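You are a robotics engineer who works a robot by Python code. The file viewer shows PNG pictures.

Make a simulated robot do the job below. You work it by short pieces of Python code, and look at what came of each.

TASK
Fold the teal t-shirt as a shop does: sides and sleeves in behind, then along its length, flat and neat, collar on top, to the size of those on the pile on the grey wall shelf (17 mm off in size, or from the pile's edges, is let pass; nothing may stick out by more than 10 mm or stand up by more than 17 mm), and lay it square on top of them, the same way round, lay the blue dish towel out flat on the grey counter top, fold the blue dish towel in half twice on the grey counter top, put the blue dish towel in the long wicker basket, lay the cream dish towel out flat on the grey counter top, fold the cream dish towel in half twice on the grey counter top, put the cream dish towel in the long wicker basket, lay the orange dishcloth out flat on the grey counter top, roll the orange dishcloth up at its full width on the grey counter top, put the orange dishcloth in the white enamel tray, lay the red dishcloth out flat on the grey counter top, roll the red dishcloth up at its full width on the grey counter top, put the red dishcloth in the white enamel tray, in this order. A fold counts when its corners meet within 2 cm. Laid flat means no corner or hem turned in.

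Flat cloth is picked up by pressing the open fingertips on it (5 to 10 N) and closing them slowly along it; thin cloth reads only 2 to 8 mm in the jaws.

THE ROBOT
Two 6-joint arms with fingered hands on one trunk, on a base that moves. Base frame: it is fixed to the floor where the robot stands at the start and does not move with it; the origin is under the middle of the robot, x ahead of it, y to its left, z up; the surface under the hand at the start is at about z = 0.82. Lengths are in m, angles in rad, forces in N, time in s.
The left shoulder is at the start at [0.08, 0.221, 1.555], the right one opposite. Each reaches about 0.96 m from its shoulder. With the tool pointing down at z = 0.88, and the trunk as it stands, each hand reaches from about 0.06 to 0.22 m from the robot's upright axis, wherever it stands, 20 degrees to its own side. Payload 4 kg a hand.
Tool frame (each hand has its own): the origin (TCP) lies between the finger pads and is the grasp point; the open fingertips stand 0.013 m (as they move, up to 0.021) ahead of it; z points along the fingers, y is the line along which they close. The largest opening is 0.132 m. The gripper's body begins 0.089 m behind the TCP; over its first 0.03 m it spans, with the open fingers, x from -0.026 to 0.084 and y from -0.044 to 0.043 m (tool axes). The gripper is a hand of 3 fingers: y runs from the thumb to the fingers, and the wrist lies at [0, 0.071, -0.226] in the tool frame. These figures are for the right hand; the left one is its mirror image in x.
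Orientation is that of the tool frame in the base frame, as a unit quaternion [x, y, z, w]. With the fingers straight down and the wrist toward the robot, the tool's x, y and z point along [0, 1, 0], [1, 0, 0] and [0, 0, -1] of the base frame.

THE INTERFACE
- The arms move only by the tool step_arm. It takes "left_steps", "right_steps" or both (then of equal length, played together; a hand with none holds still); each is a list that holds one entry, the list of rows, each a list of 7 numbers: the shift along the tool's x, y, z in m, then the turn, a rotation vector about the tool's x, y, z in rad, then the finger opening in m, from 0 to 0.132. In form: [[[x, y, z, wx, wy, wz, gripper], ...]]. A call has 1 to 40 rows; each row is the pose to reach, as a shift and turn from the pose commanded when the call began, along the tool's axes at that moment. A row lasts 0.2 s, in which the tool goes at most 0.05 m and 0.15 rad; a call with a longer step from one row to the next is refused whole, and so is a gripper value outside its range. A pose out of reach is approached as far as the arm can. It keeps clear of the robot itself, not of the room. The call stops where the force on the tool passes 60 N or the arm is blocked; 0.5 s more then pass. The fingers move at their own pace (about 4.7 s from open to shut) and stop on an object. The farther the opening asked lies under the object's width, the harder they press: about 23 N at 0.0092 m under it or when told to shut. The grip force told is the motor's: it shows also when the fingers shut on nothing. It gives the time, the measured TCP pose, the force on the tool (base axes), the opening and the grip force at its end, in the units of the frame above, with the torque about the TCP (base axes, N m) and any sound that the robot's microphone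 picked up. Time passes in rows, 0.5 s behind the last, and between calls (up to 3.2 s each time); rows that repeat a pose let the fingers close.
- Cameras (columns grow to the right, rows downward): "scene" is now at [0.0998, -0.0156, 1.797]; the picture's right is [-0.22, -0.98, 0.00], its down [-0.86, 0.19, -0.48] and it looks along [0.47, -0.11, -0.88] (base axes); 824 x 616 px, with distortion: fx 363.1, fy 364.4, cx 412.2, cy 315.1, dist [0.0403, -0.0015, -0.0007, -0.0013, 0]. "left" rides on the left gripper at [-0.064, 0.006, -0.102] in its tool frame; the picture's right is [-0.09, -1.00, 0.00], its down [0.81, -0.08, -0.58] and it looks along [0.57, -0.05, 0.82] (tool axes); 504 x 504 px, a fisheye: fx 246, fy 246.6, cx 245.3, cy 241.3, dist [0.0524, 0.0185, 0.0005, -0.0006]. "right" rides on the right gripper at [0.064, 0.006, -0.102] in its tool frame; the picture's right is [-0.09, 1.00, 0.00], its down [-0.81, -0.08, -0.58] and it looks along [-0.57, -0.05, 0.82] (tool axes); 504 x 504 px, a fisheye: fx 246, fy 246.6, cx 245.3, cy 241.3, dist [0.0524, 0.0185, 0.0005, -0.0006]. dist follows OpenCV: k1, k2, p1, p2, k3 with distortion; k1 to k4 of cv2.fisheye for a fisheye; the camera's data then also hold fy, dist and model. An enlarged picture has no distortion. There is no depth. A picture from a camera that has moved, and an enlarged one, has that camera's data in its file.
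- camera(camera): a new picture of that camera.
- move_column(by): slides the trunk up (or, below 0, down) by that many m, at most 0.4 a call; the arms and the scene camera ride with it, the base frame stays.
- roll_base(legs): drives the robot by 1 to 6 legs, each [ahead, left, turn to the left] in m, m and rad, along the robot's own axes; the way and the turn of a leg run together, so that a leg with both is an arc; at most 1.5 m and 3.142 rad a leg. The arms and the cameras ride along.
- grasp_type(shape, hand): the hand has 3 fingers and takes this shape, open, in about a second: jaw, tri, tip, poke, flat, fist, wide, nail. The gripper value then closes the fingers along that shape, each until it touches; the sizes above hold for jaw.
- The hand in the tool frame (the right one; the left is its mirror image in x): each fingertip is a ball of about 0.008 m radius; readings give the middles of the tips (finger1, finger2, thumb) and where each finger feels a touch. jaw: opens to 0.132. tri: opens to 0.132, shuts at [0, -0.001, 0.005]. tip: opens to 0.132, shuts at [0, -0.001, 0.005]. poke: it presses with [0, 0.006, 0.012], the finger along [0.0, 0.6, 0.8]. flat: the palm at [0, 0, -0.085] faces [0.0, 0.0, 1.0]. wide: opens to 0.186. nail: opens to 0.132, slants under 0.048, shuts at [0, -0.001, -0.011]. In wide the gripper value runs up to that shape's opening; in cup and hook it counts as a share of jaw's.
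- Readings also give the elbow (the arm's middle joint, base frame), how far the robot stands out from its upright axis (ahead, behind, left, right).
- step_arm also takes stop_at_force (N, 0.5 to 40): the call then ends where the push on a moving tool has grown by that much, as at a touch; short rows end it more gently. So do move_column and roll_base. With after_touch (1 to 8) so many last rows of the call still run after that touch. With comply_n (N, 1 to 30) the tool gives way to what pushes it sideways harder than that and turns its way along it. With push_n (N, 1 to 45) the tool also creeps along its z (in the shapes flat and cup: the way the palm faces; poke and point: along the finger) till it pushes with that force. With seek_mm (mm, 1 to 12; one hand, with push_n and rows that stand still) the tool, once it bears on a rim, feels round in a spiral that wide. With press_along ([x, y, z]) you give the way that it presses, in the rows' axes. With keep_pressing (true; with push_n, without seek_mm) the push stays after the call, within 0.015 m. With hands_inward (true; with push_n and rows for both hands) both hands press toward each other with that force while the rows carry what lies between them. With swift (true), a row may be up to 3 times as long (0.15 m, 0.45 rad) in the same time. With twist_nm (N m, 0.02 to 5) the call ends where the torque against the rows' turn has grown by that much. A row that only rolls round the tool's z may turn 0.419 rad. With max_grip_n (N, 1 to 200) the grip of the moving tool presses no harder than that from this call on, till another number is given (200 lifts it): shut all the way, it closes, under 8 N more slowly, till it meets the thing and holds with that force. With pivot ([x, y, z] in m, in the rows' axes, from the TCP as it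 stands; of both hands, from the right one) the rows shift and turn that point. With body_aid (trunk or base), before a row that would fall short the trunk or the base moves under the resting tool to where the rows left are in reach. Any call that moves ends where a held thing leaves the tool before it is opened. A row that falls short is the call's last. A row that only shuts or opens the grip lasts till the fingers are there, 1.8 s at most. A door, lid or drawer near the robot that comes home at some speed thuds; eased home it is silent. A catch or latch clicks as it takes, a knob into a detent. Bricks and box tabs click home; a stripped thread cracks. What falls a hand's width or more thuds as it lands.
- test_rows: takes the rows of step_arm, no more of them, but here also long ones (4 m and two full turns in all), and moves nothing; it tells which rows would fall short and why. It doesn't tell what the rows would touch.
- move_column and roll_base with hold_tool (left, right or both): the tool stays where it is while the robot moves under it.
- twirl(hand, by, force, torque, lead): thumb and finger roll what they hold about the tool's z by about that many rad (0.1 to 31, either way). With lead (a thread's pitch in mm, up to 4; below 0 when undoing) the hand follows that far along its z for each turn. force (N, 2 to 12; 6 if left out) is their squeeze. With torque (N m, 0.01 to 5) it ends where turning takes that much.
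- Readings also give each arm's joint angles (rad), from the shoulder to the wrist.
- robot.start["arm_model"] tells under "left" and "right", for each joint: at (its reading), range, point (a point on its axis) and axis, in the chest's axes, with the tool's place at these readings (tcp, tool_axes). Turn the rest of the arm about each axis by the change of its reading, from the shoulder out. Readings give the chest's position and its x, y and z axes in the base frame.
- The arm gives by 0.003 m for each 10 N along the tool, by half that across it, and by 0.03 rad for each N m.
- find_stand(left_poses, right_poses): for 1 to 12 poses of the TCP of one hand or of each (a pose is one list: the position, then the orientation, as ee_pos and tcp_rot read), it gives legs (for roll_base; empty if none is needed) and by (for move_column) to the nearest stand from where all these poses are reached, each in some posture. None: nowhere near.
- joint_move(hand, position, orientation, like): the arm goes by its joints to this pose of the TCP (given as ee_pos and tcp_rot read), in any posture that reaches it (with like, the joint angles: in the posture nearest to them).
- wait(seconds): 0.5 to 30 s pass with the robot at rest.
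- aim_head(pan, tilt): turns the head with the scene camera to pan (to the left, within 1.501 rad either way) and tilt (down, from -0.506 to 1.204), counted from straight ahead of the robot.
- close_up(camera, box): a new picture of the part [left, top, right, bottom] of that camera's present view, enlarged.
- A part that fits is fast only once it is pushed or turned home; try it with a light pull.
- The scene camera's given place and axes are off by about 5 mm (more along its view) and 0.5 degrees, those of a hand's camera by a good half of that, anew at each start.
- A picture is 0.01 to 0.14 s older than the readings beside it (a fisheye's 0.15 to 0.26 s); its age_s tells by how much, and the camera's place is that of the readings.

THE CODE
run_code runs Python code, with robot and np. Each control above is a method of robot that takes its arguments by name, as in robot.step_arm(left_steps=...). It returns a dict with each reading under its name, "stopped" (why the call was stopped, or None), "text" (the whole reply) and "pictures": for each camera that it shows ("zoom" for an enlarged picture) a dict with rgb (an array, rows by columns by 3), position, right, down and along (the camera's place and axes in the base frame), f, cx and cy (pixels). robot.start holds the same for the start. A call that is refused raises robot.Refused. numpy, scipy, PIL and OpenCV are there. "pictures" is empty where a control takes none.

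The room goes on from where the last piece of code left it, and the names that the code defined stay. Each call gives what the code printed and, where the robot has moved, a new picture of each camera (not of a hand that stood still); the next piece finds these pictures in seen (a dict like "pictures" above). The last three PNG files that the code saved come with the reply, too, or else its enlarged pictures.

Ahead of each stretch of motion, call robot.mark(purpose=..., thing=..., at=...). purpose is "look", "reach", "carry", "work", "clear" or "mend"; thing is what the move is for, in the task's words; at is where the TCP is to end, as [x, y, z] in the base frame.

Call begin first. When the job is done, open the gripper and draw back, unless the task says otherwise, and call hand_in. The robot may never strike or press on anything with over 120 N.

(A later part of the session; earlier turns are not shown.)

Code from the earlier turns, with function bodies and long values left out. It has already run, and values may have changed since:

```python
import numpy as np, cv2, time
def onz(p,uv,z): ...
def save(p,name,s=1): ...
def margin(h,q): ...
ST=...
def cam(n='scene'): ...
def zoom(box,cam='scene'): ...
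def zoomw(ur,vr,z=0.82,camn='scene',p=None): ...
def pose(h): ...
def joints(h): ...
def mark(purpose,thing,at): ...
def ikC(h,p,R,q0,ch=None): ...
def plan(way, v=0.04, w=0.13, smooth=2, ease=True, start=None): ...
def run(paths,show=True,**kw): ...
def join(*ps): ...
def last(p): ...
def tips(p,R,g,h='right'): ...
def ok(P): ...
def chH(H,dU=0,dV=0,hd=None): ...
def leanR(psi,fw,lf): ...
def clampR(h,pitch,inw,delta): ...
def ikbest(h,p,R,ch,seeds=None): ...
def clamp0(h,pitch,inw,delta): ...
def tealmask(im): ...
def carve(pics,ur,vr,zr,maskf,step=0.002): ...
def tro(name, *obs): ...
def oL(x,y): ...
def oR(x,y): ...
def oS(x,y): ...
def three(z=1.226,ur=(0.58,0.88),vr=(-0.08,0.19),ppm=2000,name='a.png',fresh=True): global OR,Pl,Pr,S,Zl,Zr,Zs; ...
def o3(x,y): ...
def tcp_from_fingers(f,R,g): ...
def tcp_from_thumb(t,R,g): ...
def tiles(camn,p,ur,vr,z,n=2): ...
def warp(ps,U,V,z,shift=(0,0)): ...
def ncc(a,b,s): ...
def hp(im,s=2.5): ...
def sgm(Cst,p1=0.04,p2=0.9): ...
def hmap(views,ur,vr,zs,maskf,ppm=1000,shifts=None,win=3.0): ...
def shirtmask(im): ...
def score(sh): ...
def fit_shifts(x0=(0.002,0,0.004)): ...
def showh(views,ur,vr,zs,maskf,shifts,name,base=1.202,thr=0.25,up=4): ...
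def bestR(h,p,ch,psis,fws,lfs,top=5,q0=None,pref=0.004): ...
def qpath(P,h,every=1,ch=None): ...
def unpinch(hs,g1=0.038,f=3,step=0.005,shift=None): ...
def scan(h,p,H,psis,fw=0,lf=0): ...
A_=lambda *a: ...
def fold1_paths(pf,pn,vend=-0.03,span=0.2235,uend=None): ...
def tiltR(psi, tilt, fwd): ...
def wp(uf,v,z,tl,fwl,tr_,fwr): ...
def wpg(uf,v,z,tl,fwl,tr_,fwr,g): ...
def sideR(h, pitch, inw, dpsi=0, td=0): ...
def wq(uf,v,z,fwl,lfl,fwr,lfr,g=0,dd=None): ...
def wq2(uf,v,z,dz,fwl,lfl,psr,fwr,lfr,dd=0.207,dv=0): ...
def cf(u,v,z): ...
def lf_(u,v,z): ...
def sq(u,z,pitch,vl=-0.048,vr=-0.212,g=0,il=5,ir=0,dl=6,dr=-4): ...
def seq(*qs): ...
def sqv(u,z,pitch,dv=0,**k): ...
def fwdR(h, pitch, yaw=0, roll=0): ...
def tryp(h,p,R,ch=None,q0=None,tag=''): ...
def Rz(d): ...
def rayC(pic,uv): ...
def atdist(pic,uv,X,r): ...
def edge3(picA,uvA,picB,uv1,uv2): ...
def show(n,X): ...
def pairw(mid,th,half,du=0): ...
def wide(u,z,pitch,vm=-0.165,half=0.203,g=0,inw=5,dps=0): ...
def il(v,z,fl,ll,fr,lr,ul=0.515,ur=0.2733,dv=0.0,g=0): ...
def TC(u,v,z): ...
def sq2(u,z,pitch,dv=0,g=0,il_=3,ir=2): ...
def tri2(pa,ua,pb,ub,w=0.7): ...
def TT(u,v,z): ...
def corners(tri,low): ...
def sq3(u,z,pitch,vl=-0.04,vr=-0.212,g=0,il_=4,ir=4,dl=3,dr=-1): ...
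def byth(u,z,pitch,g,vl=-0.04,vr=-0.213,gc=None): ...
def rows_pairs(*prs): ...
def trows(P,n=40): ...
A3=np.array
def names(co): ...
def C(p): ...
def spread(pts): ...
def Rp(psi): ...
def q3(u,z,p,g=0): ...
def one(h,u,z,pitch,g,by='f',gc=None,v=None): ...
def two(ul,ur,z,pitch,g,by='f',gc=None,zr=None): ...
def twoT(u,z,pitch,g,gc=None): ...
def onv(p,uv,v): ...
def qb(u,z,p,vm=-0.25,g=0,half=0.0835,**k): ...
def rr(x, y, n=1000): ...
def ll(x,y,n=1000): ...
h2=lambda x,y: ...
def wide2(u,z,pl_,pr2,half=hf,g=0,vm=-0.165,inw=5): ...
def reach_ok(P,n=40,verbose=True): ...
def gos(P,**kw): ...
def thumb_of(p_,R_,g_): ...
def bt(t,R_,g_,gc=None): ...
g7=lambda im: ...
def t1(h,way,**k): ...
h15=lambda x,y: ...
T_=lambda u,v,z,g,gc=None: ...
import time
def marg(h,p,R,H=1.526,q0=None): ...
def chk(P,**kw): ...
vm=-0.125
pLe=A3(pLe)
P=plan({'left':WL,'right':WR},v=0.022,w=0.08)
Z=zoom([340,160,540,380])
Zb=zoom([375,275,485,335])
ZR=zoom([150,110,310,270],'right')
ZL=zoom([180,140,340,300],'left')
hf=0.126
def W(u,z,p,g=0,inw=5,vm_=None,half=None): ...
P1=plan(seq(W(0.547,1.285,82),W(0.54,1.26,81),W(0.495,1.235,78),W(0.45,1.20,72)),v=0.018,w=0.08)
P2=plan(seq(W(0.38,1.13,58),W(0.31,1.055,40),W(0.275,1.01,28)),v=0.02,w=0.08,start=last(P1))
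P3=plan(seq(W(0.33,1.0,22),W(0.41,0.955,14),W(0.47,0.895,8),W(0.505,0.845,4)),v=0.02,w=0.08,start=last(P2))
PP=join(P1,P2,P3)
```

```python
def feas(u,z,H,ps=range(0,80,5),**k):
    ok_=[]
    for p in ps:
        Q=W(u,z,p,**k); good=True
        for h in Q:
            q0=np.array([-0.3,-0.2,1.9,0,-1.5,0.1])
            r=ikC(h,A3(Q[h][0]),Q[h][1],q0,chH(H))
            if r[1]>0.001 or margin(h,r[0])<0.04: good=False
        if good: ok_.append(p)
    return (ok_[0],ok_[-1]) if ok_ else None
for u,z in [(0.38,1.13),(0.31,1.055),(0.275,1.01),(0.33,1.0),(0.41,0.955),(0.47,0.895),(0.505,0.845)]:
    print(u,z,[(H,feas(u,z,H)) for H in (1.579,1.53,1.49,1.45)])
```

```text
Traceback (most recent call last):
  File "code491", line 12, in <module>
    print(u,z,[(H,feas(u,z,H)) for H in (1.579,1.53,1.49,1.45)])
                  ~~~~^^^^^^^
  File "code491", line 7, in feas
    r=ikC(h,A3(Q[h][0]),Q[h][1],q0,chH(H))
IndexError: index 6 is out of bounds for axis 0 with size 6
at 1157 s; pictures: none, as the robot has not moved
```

```python
print(joints('left'),joints('right'))
def feas(u,z,H,ps=range(0,80,5),**k):
    ok_=[]
    for p in ps:
        Q=W(u,z,p,**k); good=True
        for h in Q:
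            q0=np.array(joints(h),float).copy(); q0[-6:]=[-0.3,-0.2,1.9,0,-1.5,0.1]
            r=ikC(h,A3(Q[h][0]),Q[h][1],q0,chH(H))
            if r[1]>0.001 or margin(h,r[0])<0.04: good=False
        if good: ok_.append(p)
    return (ok_[0],ok_[-1]) if ok_ else None
for u,z in [(0.38,1.13),(0.31,1.055),(0.275,1.01),(0.33,1.0),(0.41,0.955),(0.47,0.895),(0.505,0.845)]:
    print(u,z,[(H,feas(u,z,H)) for H in (1.579,1.53,1.49,1.45)])
```

```text
[-0.401 -0.091  0.     2.44  -0.264 -1.644  0.297] [-0.197 -0.066  0.     2.416 -0.014 -1.609  0.016]
0.38 1.13 [(1.579, (50, 75)), (1.53, (55, 75)), (1.49, None), (1.45, None)]
0.31 1.055 [(1.579, (35, 75)), (1.53, (40, 75)), (1.49, (45, 75)), (1.45, None)]
0.275 1.01 [(1.579, (30, 75)), (1.53, (35, 75)), (1.49, (40, 75)), (1.45, (65, 75))]
0.33 1.0 [(1.579, (30, 75)), (1.53, (35, 75)), (1.49, (40, 75)), (1.45, (45, 75))]
0.41 0.955 [(1.579, (25, 75)), (1.53, (30, 75)), (1.49, (35, 75)), (1.45, (40, 75))]
0.47 0.895 [(1.579, (0, 75)), (1.53, (20, 75)), (1.49, (25, 75)), (1.45, (35, 75))]
0.505 0.845 [(1.579, (10, 75)), (1.53, (5, 75)), (1.49, (10, 75)), (1.45, (25, 75))]
at 1157 s; pictures: none, as the robot has not moved
```

```python
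P2=plan(seq(W(0.38,1.13,62),W(0.31,1.055,48),W(0.275,1.01,40)),v=0.02,w=0.08,start=last(P1))
P3=plan(seq(W(0.33,1.0,38),W(0.41,0.955,31),W(0.47,0.895,21),W(0.505,0.847,14)),v=0.02,w=0.08,start=last(P2))
PP=join(P1,P2,P3); print(chk(PP),reach_ok(PP))
mark('work','cream dish towel',W(0.45,1.20,72)['left'][0])
run(P1)
S=cam(); Z=zoom([340,230,520,365]); save(Z['rgb'],'z.png')
```

```text
chk left n 44 err 0.0001 [] jmargin 0.15 dq 0.17 clear 0.019 wrist/shelf@43 q [-0.17  0.39  0.79  0.18 -1.61  0.19]
 chk right n 44 err 0.0001 [] jmargin 0.18 dq 0.19 clear 0.019 wrist/shelf@43 q [-0.14  0.5   0.6   0.09 -1.56 -0.02]
 arms apart 0.087 cam/cam@0
 True
left [0.4503 0.001  1.2002] psi -0 z [ 0.95 -0.09 -0.31] F [-0.  -0.4  0.5] w 0.0019 g 9.3 q [-0.46 -0.33  2.38 -0.22 -1.53  0.43]
right [ 0.4502 -0.25    1.2002] psi -1 z [ 0.95  0.09 -0.31] F [-0.6  1.1 -1. ] w 0.0 g 9.1 q [-0.19 -0.31  2.37  0.02 -1.5   0.03]
chest [-0.0406 -0.0679  1.579 ] hd -5.1 t 1160.2 stopped None
at 1161 s; pictures: scene, right, left, z.png
```

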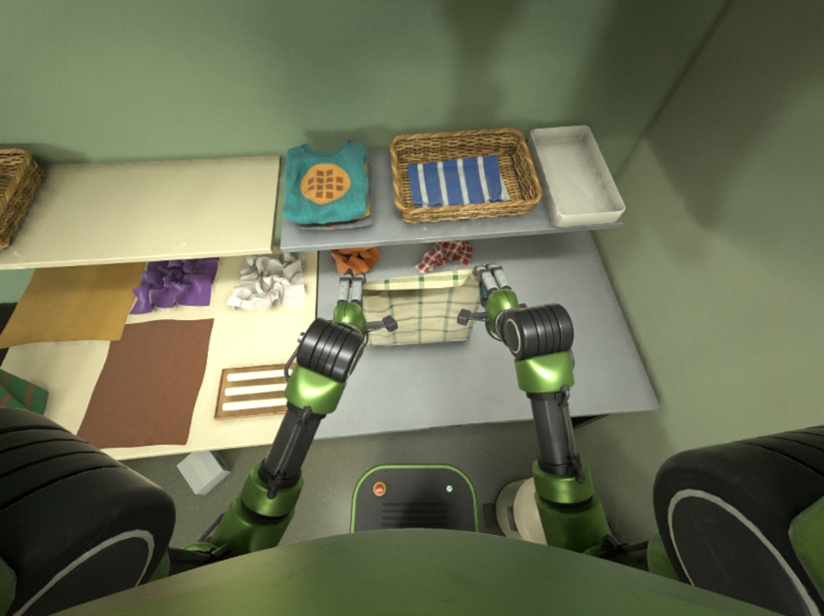

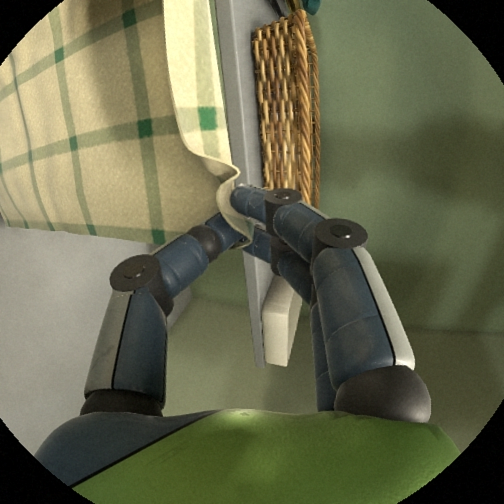

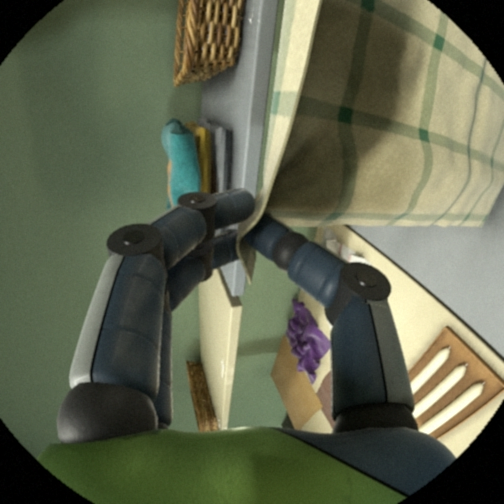

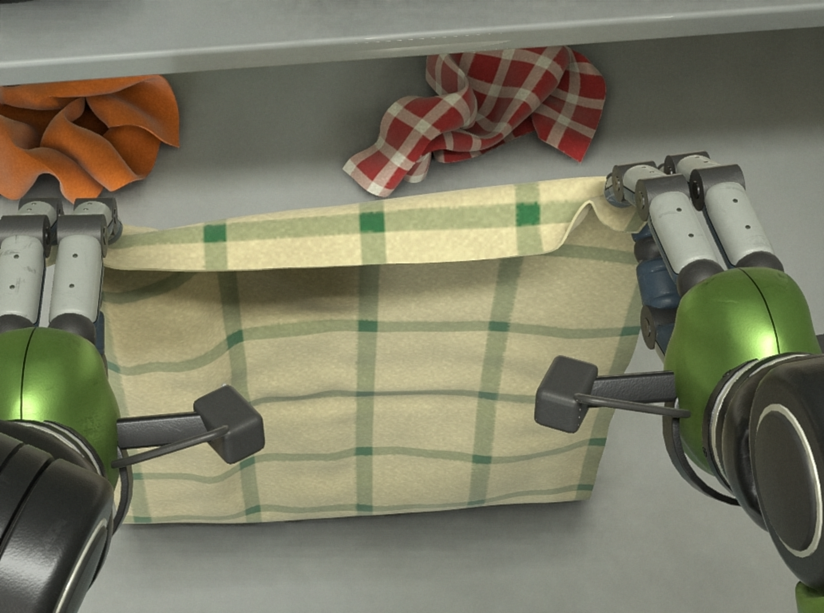

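```python
for uv in [(140,523),(365,518),(588,499)]: print(np.round(onz(Z,uv,0.838),3))
Lc=cam('left'); ZL=zoom([424,150,504,250],'left'); save(ZL['rgb'],'zl.png')
Rr=cam('right'); ZR=zoom([0,160,80,260],'right'); save(ZR['rgb'],'zr.png')
```

```text
[0.472 0.011 0.838]
[ 0.463 -0.132  0.838]
[ 0.463 -0.277  0.838]
at 1161 s; pictures: zl.png, zr.png
```

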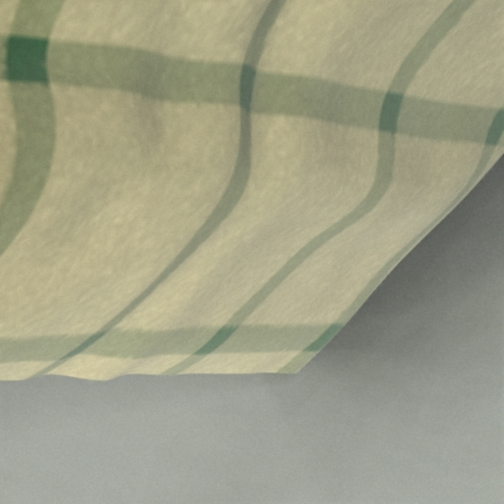

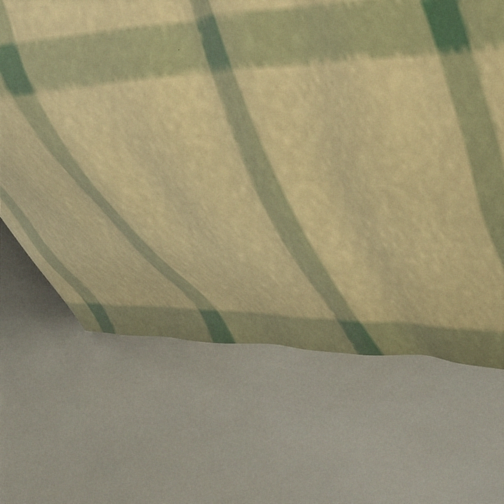

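```python
P2=plan(seq(W(0.372,1.133,62),W(0.30,1.062,48),W(0.258,1.016,39)),v=0.018,w=0.08)
mark('work','cream dish towel',W(0.258,1.016,39)['left'][0])
gos(P2)
S=cam(); Z=zoomw((0.2,0.62),(-0.36,0.1),0.825,p=S); save(Z['rgb'],'z.png')
```

```text
chk left n 17 err 0.0000 [] jmargin 0.19 dq 0.03 clear 0.143 fknuckle/shelf@0 q [-0.73 -0.58  2.23  0.06 -1.62  0.77]
 chk right n 17 err 0.0000 [] jmargin 0.18 dq 0.03 clear 0.143 fknuckle/shelf@0 q [-0.24 -0.62  2.25  0.07 -1.64  0.1 ]
 arms apart 0.095 cam/cam@14
left [0.2564 0.0013 1.0172] psi 0 z [ 0.62 -0.09 -0.78] F [ 0.1 -0.9  0. ] w 0.0018 g 8.8 q [-0.74 -0.59  2.24  0.06 -1.62  0.78]
right [ 0.2579 -0.2506  1.0163] psi -0 z [ 0.63  0.09 -0.77] F [-0.4  2.3 -0.9] w 0.0 g 9.0 q [-0.25 -0.63  2.26  0.07 -1.64  0.11]
chest [-0.0421 -0.0675  1.579 ] hd -5.1 t 1165.8 stopped None
at 1166 s; pictures: scene, right, left, z.png
```

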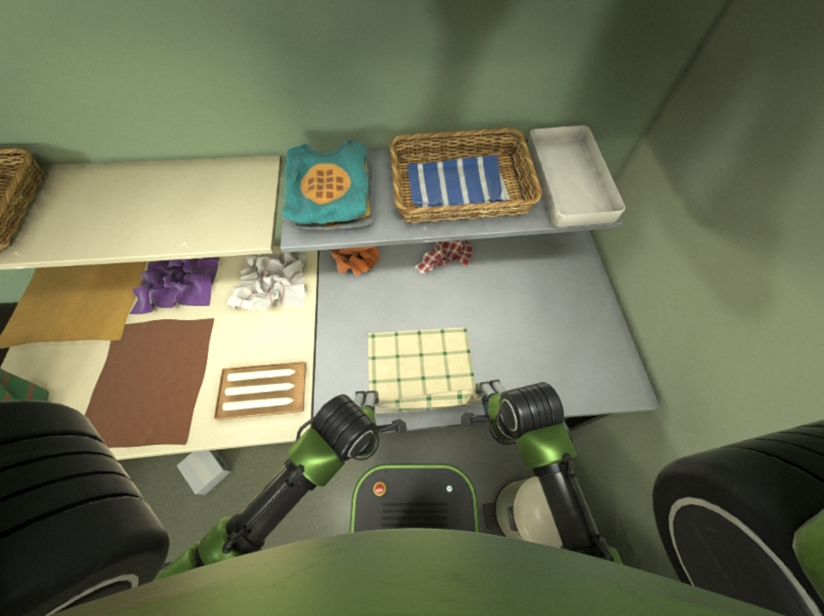

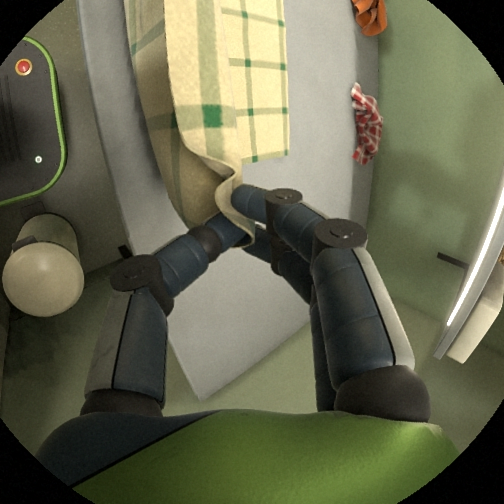

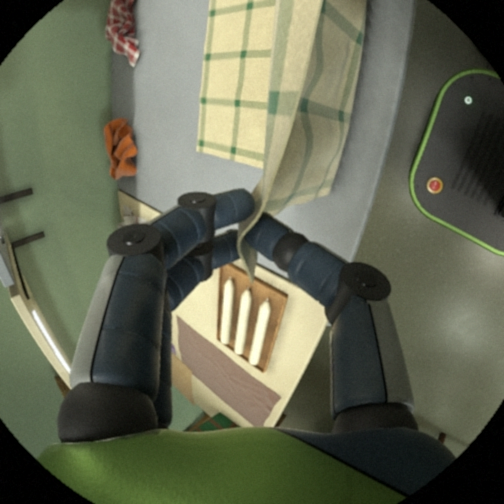

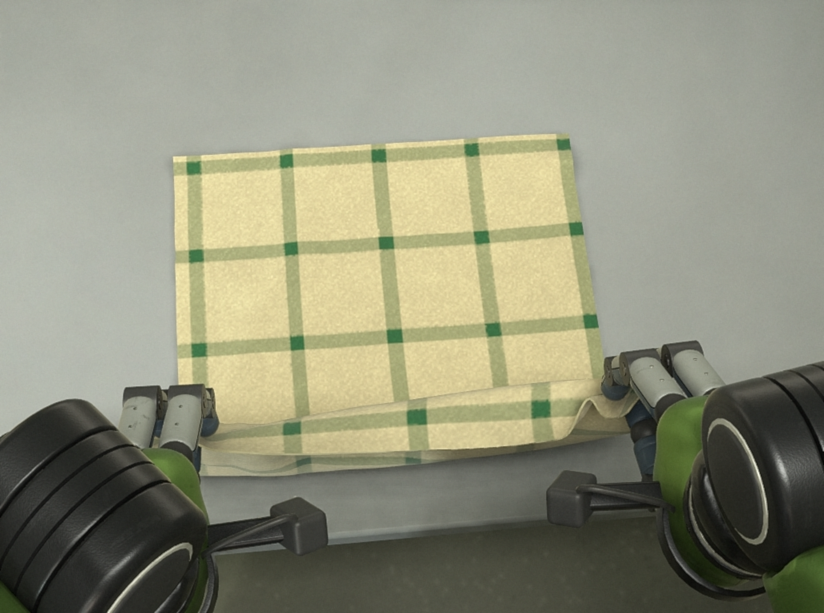

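```python
FL=onz(Z,(173,156),0.823); FR=onz(Z,(570,134),0.823); print(FL,FR,np.linalg.norm(FL-FR))
Rr=cam('right'); ZR=zoom([240,110,320,190],'right'); save(ZR['rgb'],'zr.png')
Lc=cam('left'); ZL=zoom([170,110,250,190],'left'); save(ZL['rgb'],'zl.png')
for uv in [(194,167),(379,155),(563,145),(199,350),(591,321)]: print(np.round(onz(Z,uv,0.823),4))
```

```text
[0.5185 0.019  0.823 ] [ 0.5101 -0.281   0.823 ] 0.3000808368709446
[0.5081 0.0036 0.823 ]
[ 0.5056 -0.1353  0.823 ]
[ 0.5014 -0.2743  0.823 ]
[0.3667 0.0056 0.823 ]
[ 0.3632 -0.2727  0.823 ]
at 1166 s; pictures: zr.png, zl.png
```

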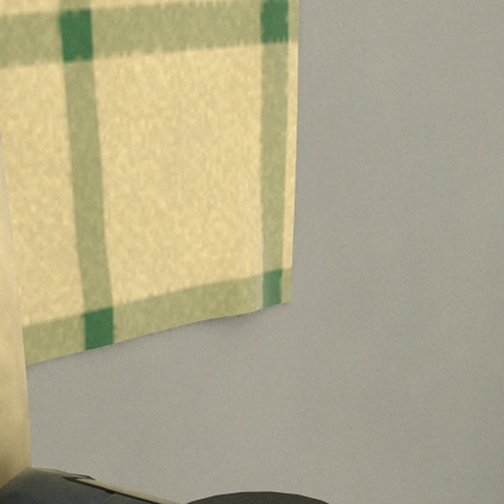

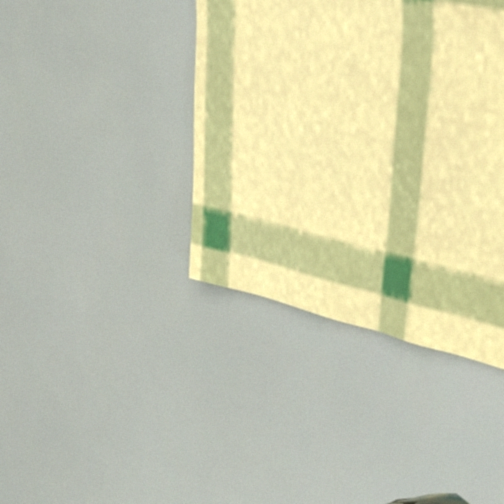

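```python
print(onz(ZL,(189,279),0.824),onz(ZR,(291,303),0.824))
def W2(u,z,p,du=0.004,vm_=-0.129,g=0):
    return {'left':W(u+du,z,p,vm_=vm_,g=g)['left'],'right':W(u-du,z,p,vm_=vm_,g=g)['right']}
P3=plan(seq(W2(0.31,1.008,38,0.001,-0.126),W2(0.39,0.965,31,0.003,-0.128),W2(0.445,0.905,21),W2(0.468,0.868,13)),v=0.016,w=0.08)
mark('work','cream dish towel',W2(0.487,0.84,8)['left'][0])
gos(P3)
S=cam(); Z=zoomw((0.25,0.6),(-0.34,0.08),0.825,p=S); save(Z['rgb'],'z.png')
```

```text
[0.5124 0.021  0.824 ] [ 0.5025 -0.2767  0.824 ]
 chk left n 20 err 0.0000 [] jmargin 0.22 dq 0.12 clear 0.031 wrist/shelf@19 q [-0.2   0.26  1.05  0.2  -1.75  0.24]
 chk right n 20 err 0.0000 [] jmargin 0.19 dq 0.13 clear 0.038 wrist/shelf@19 q [-0.13  0.31  0.98  0.09 -1.76 -0.  ]
 arms apart 0.095 cam/cam@0
left [ 0.4726 -0.0033  0.8675] psi -0 z [ 0.22 -0.09 -0.97] F [-0.  -1.  -0.4] w 0.0018 g 8.1 q [-0.2   0.25  1.07  0.2  -1.76  0.24]
right [ 0.4644 -0.2554  0.8667] psi 0 z [ 0.22  0.09 -0.97] F [0.3 1.4 0.4] w 0.0 g 9.3 q [-0.13  0.29  1.01  0.09 -1.77  0.  ]
chest [-0.0386 -0.0682  1.579 ] hd -5.1 t 1170.3 stopped None
at 1170 s; pictures: scene, right, left, z.png
```

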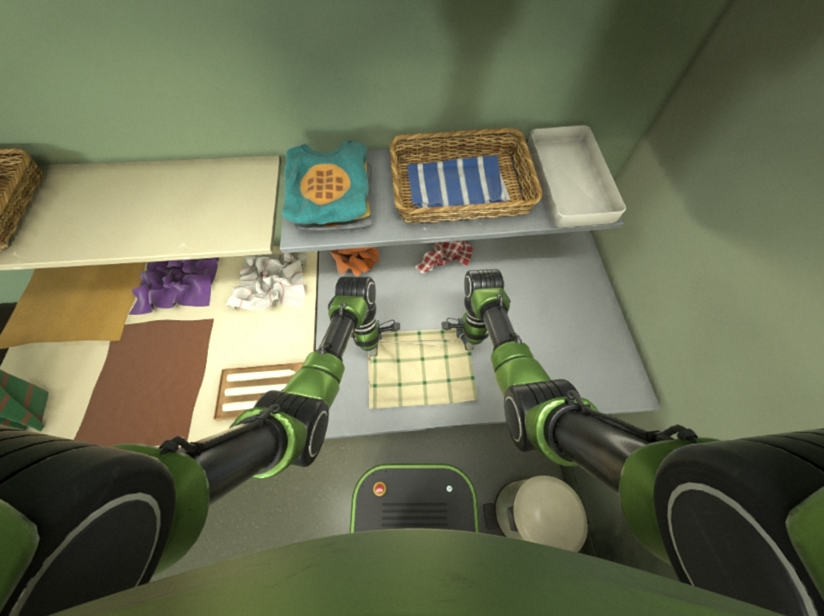

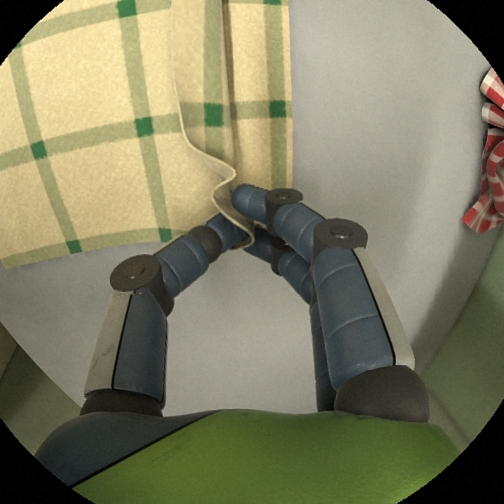

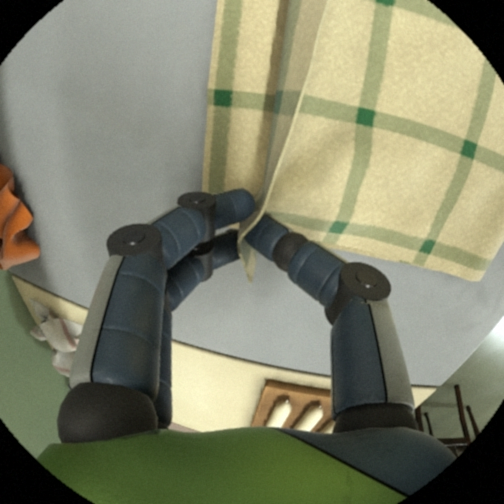

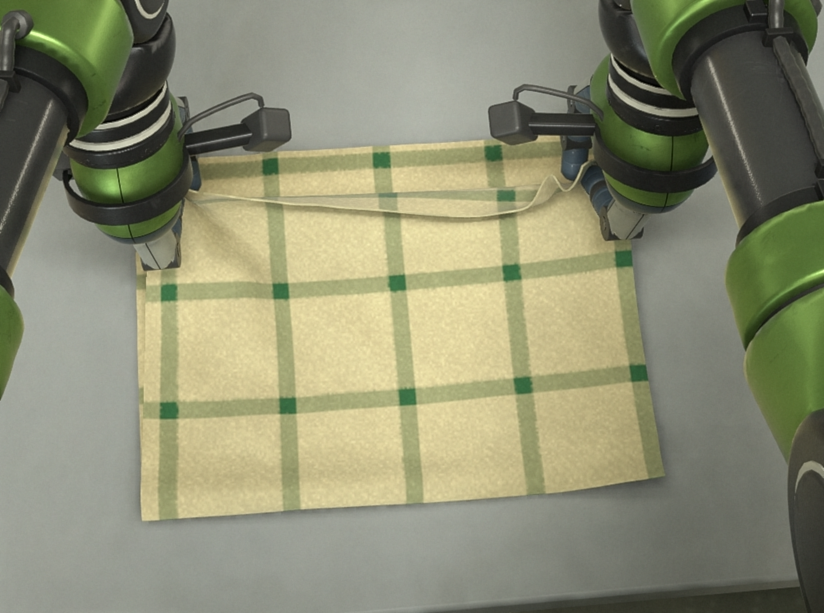

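```python
Rr=cam('right'); Lc=cam('left')
for nm,uv,uvh,c in [('R line1',(511,272),(143,126),Rr),('R line2',(523,385),(39,149),Rr),('L line1',(281,291),(366,116),Lc),('L line2',(288,405),(468,149),Lc),('R far',(493,153),(277,108),Rr),('L far',(270,166),(222,97),Lc),('L e1',(169,292),(338,228),Lc),('L e2',(169,410),(428,246),Lc),('R e1',(624,259),(165,234),Rr),('R e2',(639,373),(74,246),Rr)]:
    X,e=tri2(c,uvh,Z,uv); print(nm,np.round(X,4),round(e,4),np.round(onz(Z,uv,X[2]),4))
for uv in [(142,521),(410,503),(664,477)]: print(np.round(onz(Z,uv,0.83),4))
```

```text
R line1 [ 0.4205 -0.2027  0.834 ] 0.0026 [ 0.4201 -0.2044  0.834 ]
R line2 [ 0.3532 -0.2004  0.8259] 0.0041 [ 0.3528 -0.2033  0.8259]
L line1 [ 0.4209 -0.0656  0.8324] 0.0014 [ 0.421  -0.0666  0.8324]
L line2 [ 0.3524 -0.0643  0.828 ] 0.0019 [ 0.3525 -0.0656  0.828 ]
R far [ 0.485  -0.2011  0.861 ] 0.0026 [ 0.4866 -0.2001  0.861 ]
L far [ 0.4942 -0.0645  0.8503] 0.002 [ 0.4949 -0.0658  0.8503]
L e1 [ 0.4232 -0.001   0.8399] 0.0006 [ 0.4235 -0.0006  0.8399]
L e2 [0.3552 0.0029 0.8292] 0.0004 [0.3553 0.0032 0.8292]
R e1 [ 0.4197 -0.2684  0.8339] 0.0072 [ 0.4223 -0.273   0.8339]
R e2 [ 0.3526 -0.2675  0.8257] 0.0065 [ 0.3541 -0.272   0.8257]
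[0.2925 0.0209 0.83  ]
[ 0.2892 -0.1301  0.83  ]
[ 0.2911 -0.2753  0.83  ]
at 1170 s; pictures: none, as the robot has not moved
```

```python
hf=0.128
Pf=plan(seq(W2(0.479,0.852,11),W2(0.485,0.8385,9)),v=0.008,w=0.05)
gos(Pf)
S=cam(); Z=zoomw((0.25,0.6),(-0.34,0.08),0.825,p=S); save(Z['rgb'],'z.png')
```

```text
chk left n 7 err 0.0000 [] jmargin 0.26 dq 0.08 clear 0.024 wrist/shelf@3 q [-0.18  0.44  0.68  0.2  -1.63  0.19]
 chk right n 7 err 0.0000 [] jmargin 0.25 dq 0.10 clear 0.026 tknuckle/counter@6 q [-0.13  0.52  0.54  0.09 -1.6  -0.02]
 arms apart 0.095 cam/cam@0
left [ 0.4893 -0.0007  0.8388] psi -0 z [ 0.16 -0.09 -0.98] F [-0.  -2.2  0.8] w 0.0018 g 9.2 q [-0.18  0.42  0.71  0.2  -1.63  0.18]
right [ 0.4823 -0.2569  0.8384] psi 0 z [ 0.16  0.09 -0.98] F [-0.   2.3  1.6] w 0.0 g 8.5 q [-0.13  0.51  0.56  0.08 -1.6  -0.02]
chest [-0.0381 -0.068   1.5813] hd -5.1 t 1173.1 stopped None
at 1173 s; pictures: scene, right, left, z.png
```

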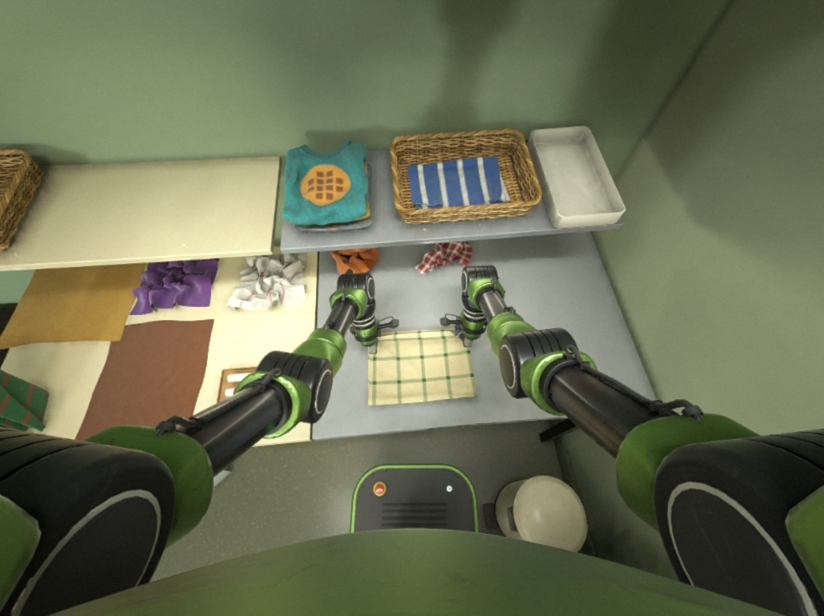

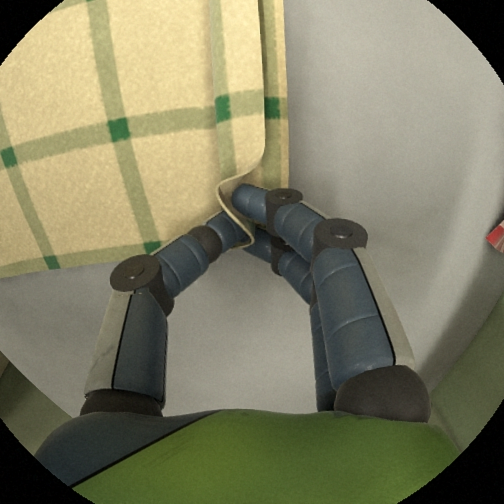

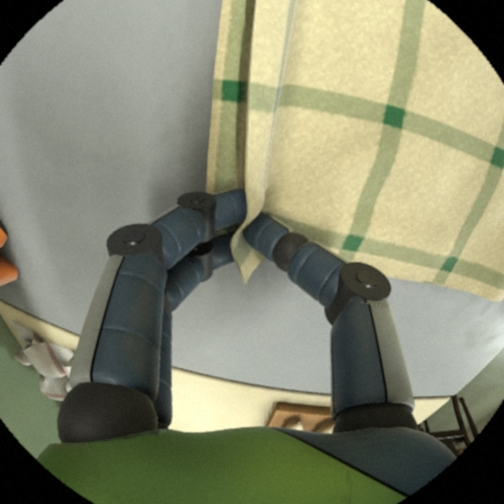

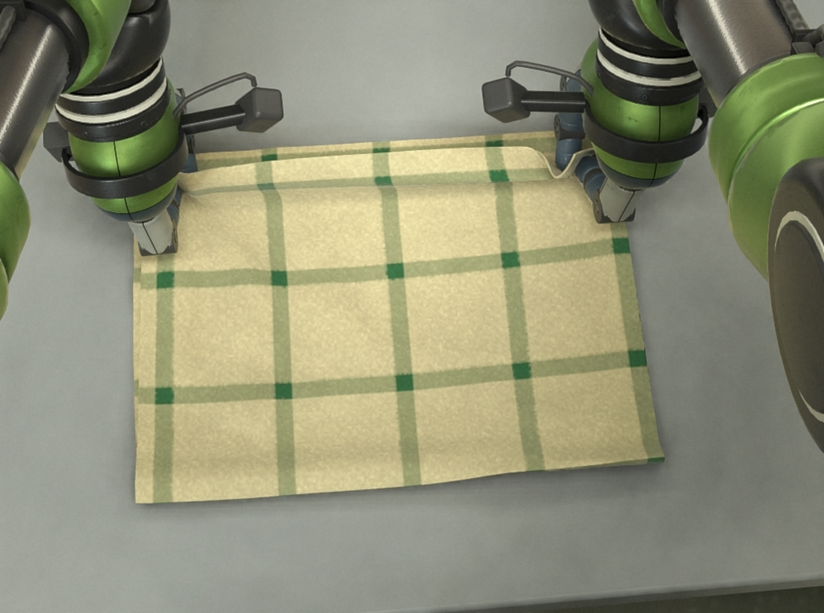

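```python
for nm,uv,z in [('l2',(165,396),0.827),('l2',(283,391),0.827),('l2',(404,382),0.827),('l2',(521,370),0.827),('l2',(637,357),0.827),('l1',(165,280),0.83),('l1',(395,270),0.83),('l1',(621,245),0.83),('l0',(383,180),0.83),('l0',(499,176),0.83),('farhem',(381,140),0.823),('farhem',(494,135),0.823),('farhem',(268,147),0.823),('tophem',(382,153),0.835),('ridge',(136,503),0.828),('ridge',(664,461),0.828)]:
    print(nm,np.round(onz(Z,uv,z),4))
```

```text
l2 [0.3644 0.0046 0.827 ]
l2 [ 0.3613 -0.0637  0.827 ]
l2 [ 0.3604 -0.1341  0.827 ]
l2 [ 0.3615 -0.2027  0.827 ]
l2 [ 0.3633 -0.2713  0.827 ]
l1 [0.4344 0.0014 0.83  ]
l1 [ 0.4285 -0.1356  0.83  ]
l1 [ 0.4323 -0.2725  0.83  ]
l0 [ 0.4874 -0.1342  0.83  ]
l0 [ 0.4837 -0.2053  0.83  ]
farhem [ 0.5176 -0.136   0.823 ]
farhem [ 0.5147 -0.2066  0.823 ]
farhem [ 0.5191 -0.0655  0.823 ]
tophem [ 0.5033 -0.1351  0.835 ]
ridge [0.3037 0.0233 0.828 ]
ridge [ 0.301  -0.2764  0.828 ]
at 1173 s; pictures: none, as the robot has not moved
```

```python
WP={}
for h,du in (('left',-0.001),('right',-0.004)):
    p,R=pose(h); th=tips(p,R,0.0)[2]+A3([du,0,0]); print(h,th)
    WP[h]=[]
    for g,pt in ((0.012,10),(0.022,12),(0.032,14),(0.04,15)):
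        R_=W(0,0,pt)[h][1]; WP[h].append(bt(th,R_,g))
P={h:[pose(h)+(0.012,)]+[w for w in WP[h] for _ in range(2)] for h in WP}
mark('clear','cream dish towel',WP['left'][-1][0])
gos(P)
S=cam(); Z=zoomw((0.25,0.6),(-0.34,0.08),0.825,p=S); save(Z['rgb'],'z.png')
```

```text
left [ 0.48   -0.001   0.8334]
right [ 0.47   -0.2566  0.833 ]
 chk left n 9 err 0.0000 [] jmargin 0.39 dq 0.05 clear 0.022 wrist/shelf@7 q [-0.18  0.39  0.78  0.18 -1.58  0.19]
 chk right n 9 err 0.0000 [] jmargin 0.42 dq 0.06 clear 0.023 tknuckle/counter@7 q [-0.13  0.45  0.69  0.08 -1.57 -0.02]
 arms apart 0.099 cam/cam@0
left [ 0.5069 -0.0005  0.8446] psi 0 z [ 0.26 -0.09 -0.96] F [-0.4 -1.1 -0.5] w 0.0397 g 0.0 q [-0.18  0.37  0.81  0.18 -1.59  0.19]
right [ 0.4964 -0.2574  0.8441] psi 0 z [ 0.26  0.09 -0.96] F [-0.8  1.   1.1] w 0.0416 g 0.1 q [-0.12  0.43  0.72  0.08 -1.58 -0.03]
chest [-0.038  -0.0681  1.5813] hd -5.1 t 1176.2 stopped None
at 1177 s; pictures: scene, right, left, z.png
```

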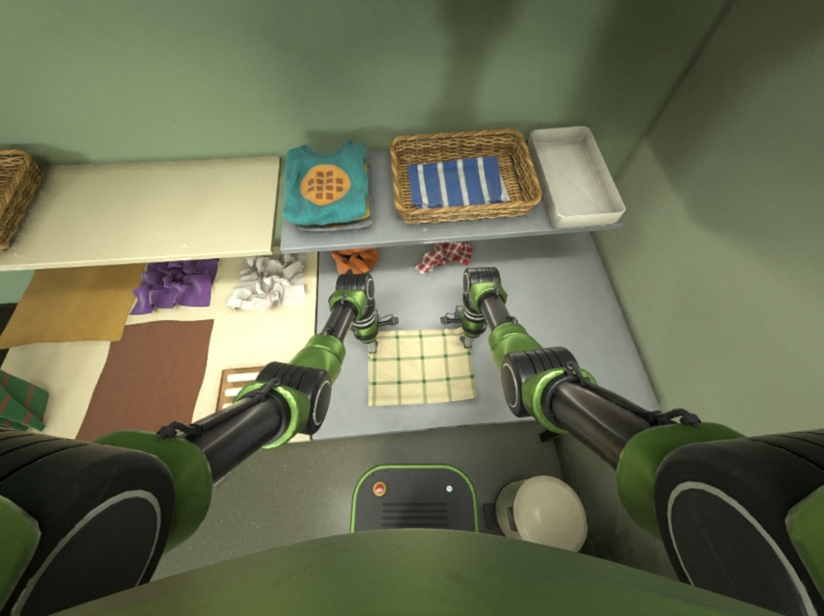

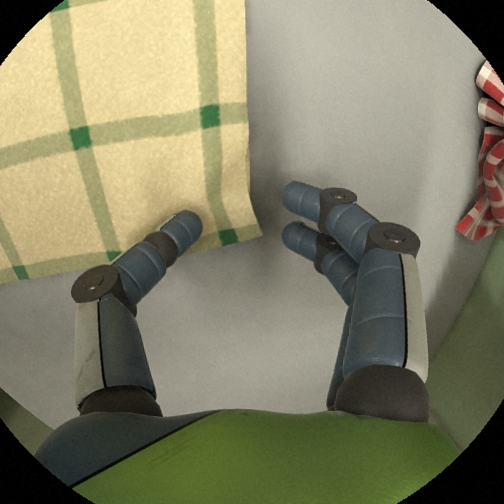

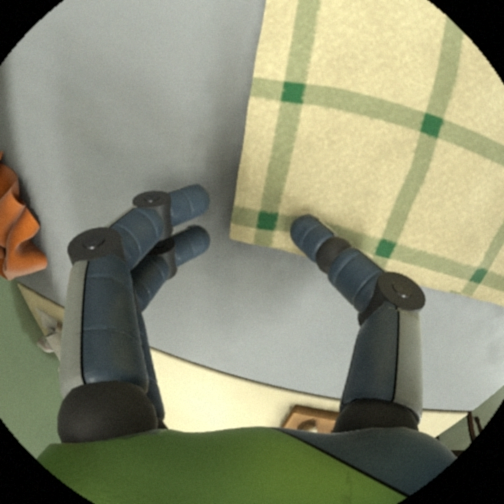

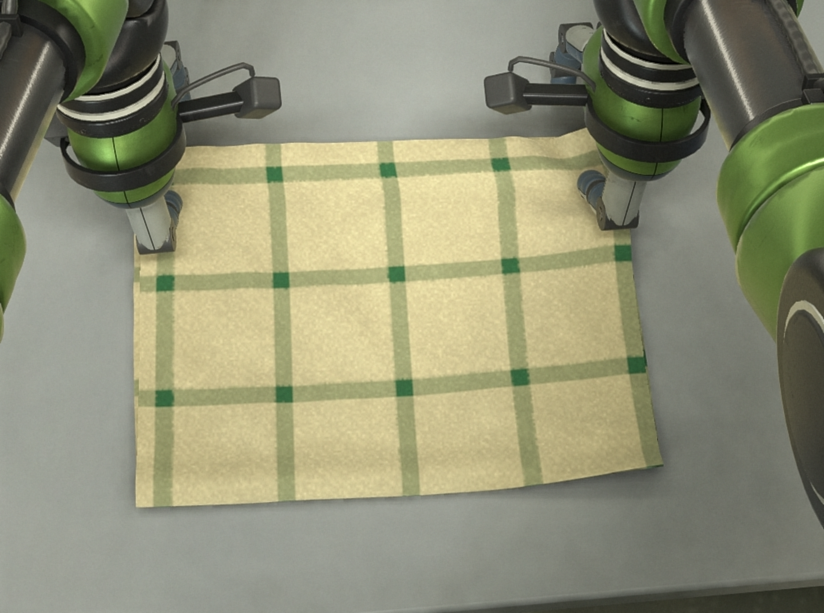

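```python
def pairT(cu,cv,ang,z,d=0.09,g=0.12,p0=(0,0),fw=0):
    o=Rz(ang)@A3([0,d,0]); c_=A3([cu,cv,z])
    return {'left':(c_+o,leanR(ang+p0[0],fw,0),g),'right':(c_-o,leanR(ang+p0[1],fw,0),g)}
for p0 in [(0,0),(15,0),(15,15),(25,10)]:
  for H in (1.581,1.53):
    Pa=plan(seq(pairT(0.44,-0.127,0,0.872,d=0.11,g=0.08,p0=(p0[0]/2,p0[1]/2),fw=6),pairT(0.405,-0.127,0,0.862,p0=p0)),v=0.02,w=0.1)
    Pb=plan(seq(*[pairT(0.405-0.056*s,-0.127,-90*s,0.834,p0=p0) for s in np.linspace(0,1,7)]),v=0.012,w=0.08,start=last(Pa))
    print(p0,H); print(chk(join(Pa,Pb),ch=chH(H)))
```

```text
(0, 0) 1.581
 chk left n 32 err 0.0215 [19, 20, 21, 22, 23, 24, 25, 26, 27, 28, 29, 30, 31] jmargin 0.00 dq 0.17 clear 0.023 wrist/shelf@0 q [-0.64  0.75  0.06 -0.5  -1.35 -0.59]
 chk right n 32 err 0.0001 [] jmargin 0.09 dq 0.08 clear 0.026 tknuckle/counter@0 q [-0.47 -0.23  1.47  0.75 -1.08  1.63]
 arms apart -0.003 cam/cam@28

(0, 0) 1.53
 chk left n 32 err 0.0216 [4, 5, 6, 7, 8, 9] jmargin 0.00 dq 0.27 clear 0.023 wrist/shelf@0 q [-0.64  0.48  0.73 -0.5  -1.7  -0.78]
 chk right n 32 err 0.0384 [4, 5, 6, 7, 8, 9, 10, 11] jmargin 0.00 dq 0.30 clear 0.026 tknuckle/counter@0 q [-0.47 -0.28  1.67  0.7  -1.19  1.74]
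 arms apart -0.001 cam/cam@7

(15, 0) 1.581
 chk left n 32 err 0.0247 [19, 20, 21, 22, 23, 24, 25, 26, 27, 28, 29, 30, 31] jmargin 0.02 dq 0.20 clear 0.023 wrist/shelf@0 q [-0.62  0.76  0.05 -0.37 -1.43 -0.43]
 chk right n 32 err 0.0001 [] jmargin 0.09 dq 0.08 clear 0.026 tknuckle/counter@0 q [-0.47 -0.23  1.47  0.75 -1.08  1.63]
 arms apart -0.002 cam/cam@29

(15, 0) 1.53
 chk left n 32 err 0.0001 [] jmargin 0.01 dq 0.27 clear 0.023 wrist/shelf@0 q [-0.62  0.55  0.61 -0.38 -1.75 -0.56]
 chk right n 32 err 0.0384 [4, 5, 6, 7, 8, 9, 10, 11] jmargin 0.00 dq 0.30 clear 0.026 tknuckle/counter@0 q [-0.47 -0.28  1.67  0.7  -1.19  1.74]
 arms apart 0.006 cam/cam@7

(15, 15) 1.581
 chk left n 32 err 0.0247 [19, 20, 21, 22, 23, 24, 25, 26, 27, 28, 29, 30, 31] jmargin 0.02 dq 0.20 clear 0.023 wrist/shelf@0 q [-0.62  0.76  0.05 -0.37 -1.43 -0.43]
 chk right n 32 err 0.0001 [] jmargin 0.08 dq 0.08 clear 0.026 tknuckle/counter@0 q [-0.45 -0.19  1.43  0.74 -1.26  1.43]
 arms apart 0.004 cam/cam@29

(15, 15) 1.53
 chk left n 32 err 0.0001 [] jmargin 0.01 dq 0.27 clear 0.023 wrist/shelf@0 q [-0.62  0.55  0.61 -0.38 -1.75 -0.56]
 chk right n 32 err 0.0416 [4, 5, 6, 7, 8, 9, 10, 11, 12, 13, 14, 15, 16, 17] jmargin 0.00 dq 0.30 clear 0.025 tknuckle/counter@14 q [-0.45 -0.24  1.63  0.71 -1.37  1.53]
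 arms apart 0.010 cam/cam@7

(25, 10) 1.581
 chk left n 33 err 0.0243 [20, 21, 22, 23, 24, 25, 26, 27, 28, 29, 30, 31, 32] jmargin 0.20 dq 0.18 clear 0.023 wrist/shelf@0 q [-0.6   0.54  0.53 -0.28 -1.7  -0.39]
 chk right n 33 err 0.0001 [] jmargin 0.08 dq 0.08 clear 0.025 tknuckle/counter@0 q [-0.45 -0.2   1.45  0.75 -1.2   1.49]
 arms apart 0.005 cam/cam@30

(25, 10) 1.53
 chk left n 33 err 0.0001 [] jmargin 0.04 dq 0.27 clear 0.023 wrist/shelf@0 q [-0.6   0.59  0.54 -0.29 -1.77 -0.41]
 chk right n 33 err 0.0420 [4, 5, 6, 7, 8, 9, 10, 11, 12, 13, 14, 15, 16] jmargin 0.00 dq 0.29 clear 0.025 tknuckle/counter@0 q [-0.45 -0.25  1.65  0.71 -1.31  1.6 ]
 arms apart 0.016 cam/cam@8
at 1177 s; pictures: none, as the robot has not moved
```

```python
import re
def pairT(cu,cv,ang,z,d=0.09,g=0.12,p0=(0,0),ln=(0,0),fw=0):
    o=Rz(ang)@A3([0,d,0]); c_=A3([cu,cv,z])
    return {'left':(c_+o,Rz(ang+p0[0])@sideR('left',fw,ln[0]),g),'right':(c_-o,Rz(ang+p0[1])@sideR('right',fw,ln[1]),g)}
def score(txt):
    er=[float(x) for x in re.findall(r'err ([\d.]+)',txt)]; jm=[float(x) for x in re.findall(r'jmargin ([-\d.]+)',txt)]; ap=[float(x) for x in re.findall(r'apart ([-\d.]+)',txt)]; cl=[float(x) for x in re.findall(r'clear ([-\d.]+)',txt)]
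    return max(er),min(jm),min(ap) if ap else None,min(cl)
t0=time.time()
for H in (1.581,1.562):
 for p0 in [(0,0),(20,0),(20,20),(0,-20)]:
  for ln in [(0,8),(4,6),(0,14)]:
    Pb=plan(seq(*[pairT(0.405-0.056*s,-0.127+0.05*s,-90*s,0.834,p0=p0,ln=ln) for s in np.linspace(0,1,5)]),v=0.03,w=0.2,start={h:v for h,v in pairT(0.405,-0.127,0,0.85,p0=p0,ln=ln).items()})
    print(H,p0,ln,score(chk(Pb,ch=chH(H))))
print(time.time()-t0)
```

```text
1.581 (0, 0) (0, 8) (0.0001, 0.17, 0.016, 0.028)
1.581 (0, 0) (4, 6) (0.0038, 0.1, 0.017, 0.029)
1.581 (0, 0) (0, 14) (0.0001, 0.17, 0.029, 0.026)
1.581 (20, 0) (0, 8) (0.0048, 0.08, 0.022, 0.028)
1.581 (20, 0) (4, 6) (0.013, 0.04, 0.022, 0.029)
1.581 (20, 0) (0, 14) (0.0048, 0.08, 0.034, 0.026)
1.581 (20, 20) (0, 8) (0.0048, 0.08, 0.03, 0.028)
1.581 (20, 20) (4, 6) (0.013, 0.04, 0.03, 0.029)
1.581 (20, 20) (0, 14) (0.0048, 0.08, 0.039, 0.026)
1.581 (0, -20) (0, 8) (0.0001, 0.19, 0.023, 0.028)
1.581 (0, -20) (4, 6) (0.0038, 0.1, 0.026, 0.029)
1.581 (0, -20) (0, 14) (0.0001, 0.19, 0.034, 0.026)
1.562 (0, 0) (0, 8) (0.0001, 0.09, 0.016, 0.028)
1.562 (0, 0) (4, 6) (0.0001, 0.08, 0.019, 0.029)
1.562 (0, 0) (0, 14) (0.0001, 0.09, 0.029, 0.026)
1.562 (20, 0) (0, 8) (0.0001, 0.09, 0.026, 0.028)
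1.562 (20, 0) (4, 6) (0.0001, 0.08, 0.027, 0.029)
1.562 (20, 0) (0, 14) (0.0001, 0.09, 0.038, 0.026)
1.562 (20, 20) (0, 8) (0.0001, 0.08, 0.034, 0.028)
1.562 (20, 20) (4, 6) (0.0001, 0.08, 0.036, 0.029)
1.562 (20, 20) (0, 14) (0.0001, 0.09, 0.043, 0.026)
1.562 (0, -20) (0, 8) (0.0001, 0.11, 0.023, 0.028)
1.562 (0, -20) (4, 6) (0.0001, 0.12, 0.027, 0.029)
1.562 (0, -20) (0, 14) (0.0001, 0.11, 0.034, 0.026)
1.898022174835205
at 1177 s; pictures: none, as the robot has not moved
```

```python
def pairT(cu,cv,ang,z,d=0.093,g=0.12,ln=(0,9),fw=(0.5,1.3),df=0):
    o=Rz(ang)@A3([0,d,0]); c_=A3([cu,cv,z])
    return {'left':(c_+o,Rz(ang)@sideR('left',fw[0]+df,ln[0]),g),'right':(c_-o,Rz(ang)@sideR('right',fw[1]+df,ln[1]),g)}
up={h:(pose(h)[0]+A3([-0.008,0,0.02]),pose(h)[1],0.045) for h in ('left','right')}
Pa=plan(seq(up,pairT(0.44,-0.127,0,0.868,d=0.108,g=0.09,df=6),pairT(0.405,-0.127,0,0.856)),v=0.014,w=0.08)
mark('reach','cream dish towel',pairT(0.405,-0.127,0,0.834)['left'][0])
gos(Pa)
S=cam(); Z=zoomw((0.25,0.6),(-0.34,0.08),0.825,p=S); save(Z['rgb'],'z.png')
for h in ('left','right'): print(ST[h+'_fingertips'])
```

```text
chk left n 11 err 0.0000 [] jmargin 0.14 dq 0.07 clear 0.018 wrist/shelf@1 q [-0.32  0.29  0.94  0.27 -1.87  0.4 ]
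 chk right n 11 err 0.0000 [] jmargin 0.12 dq 0.08 clear 0.027 tknuckle/counter@0 q [-0.18  0.3   0.92  0.18 -1.89  0.02]
 arms apart 0.028 cam/cam@10
left [ 0.405  -0.0344  0.8563] psi -0 z [ 0.01  0.01 -1.  ] F [ 0.1 -0.8 -0.2] w 0.1205 g 0.0 q [-0.32  0.28  0.95  0.26 -1.87  0.41]
right [ 0.4042 -0.2196  0.8561] psi -0 z [ 0.02  0.15 -0.99] F [0.6 1.1 0.6] w 0.121 g 0.1 q [-0.18  0.28  0.95  0.19 -1.89  0.03]
chest [-0.0384 -0.0682  1.5813] hd -5.1 t 1180.4 stopped None
[[-0.0123, 0.0676, 0.0054], [0.0121, 0.0673, 0.0051], [0.0001, -0.0689, 0.0043]]
[[0.0112, 0.0678, 0.0054], [-0.0126, 0.0684, 0.005], [-0.0004, -0.0687, 0.0038]]
at 1180 s; pictures: scene, right, left, z.png
```

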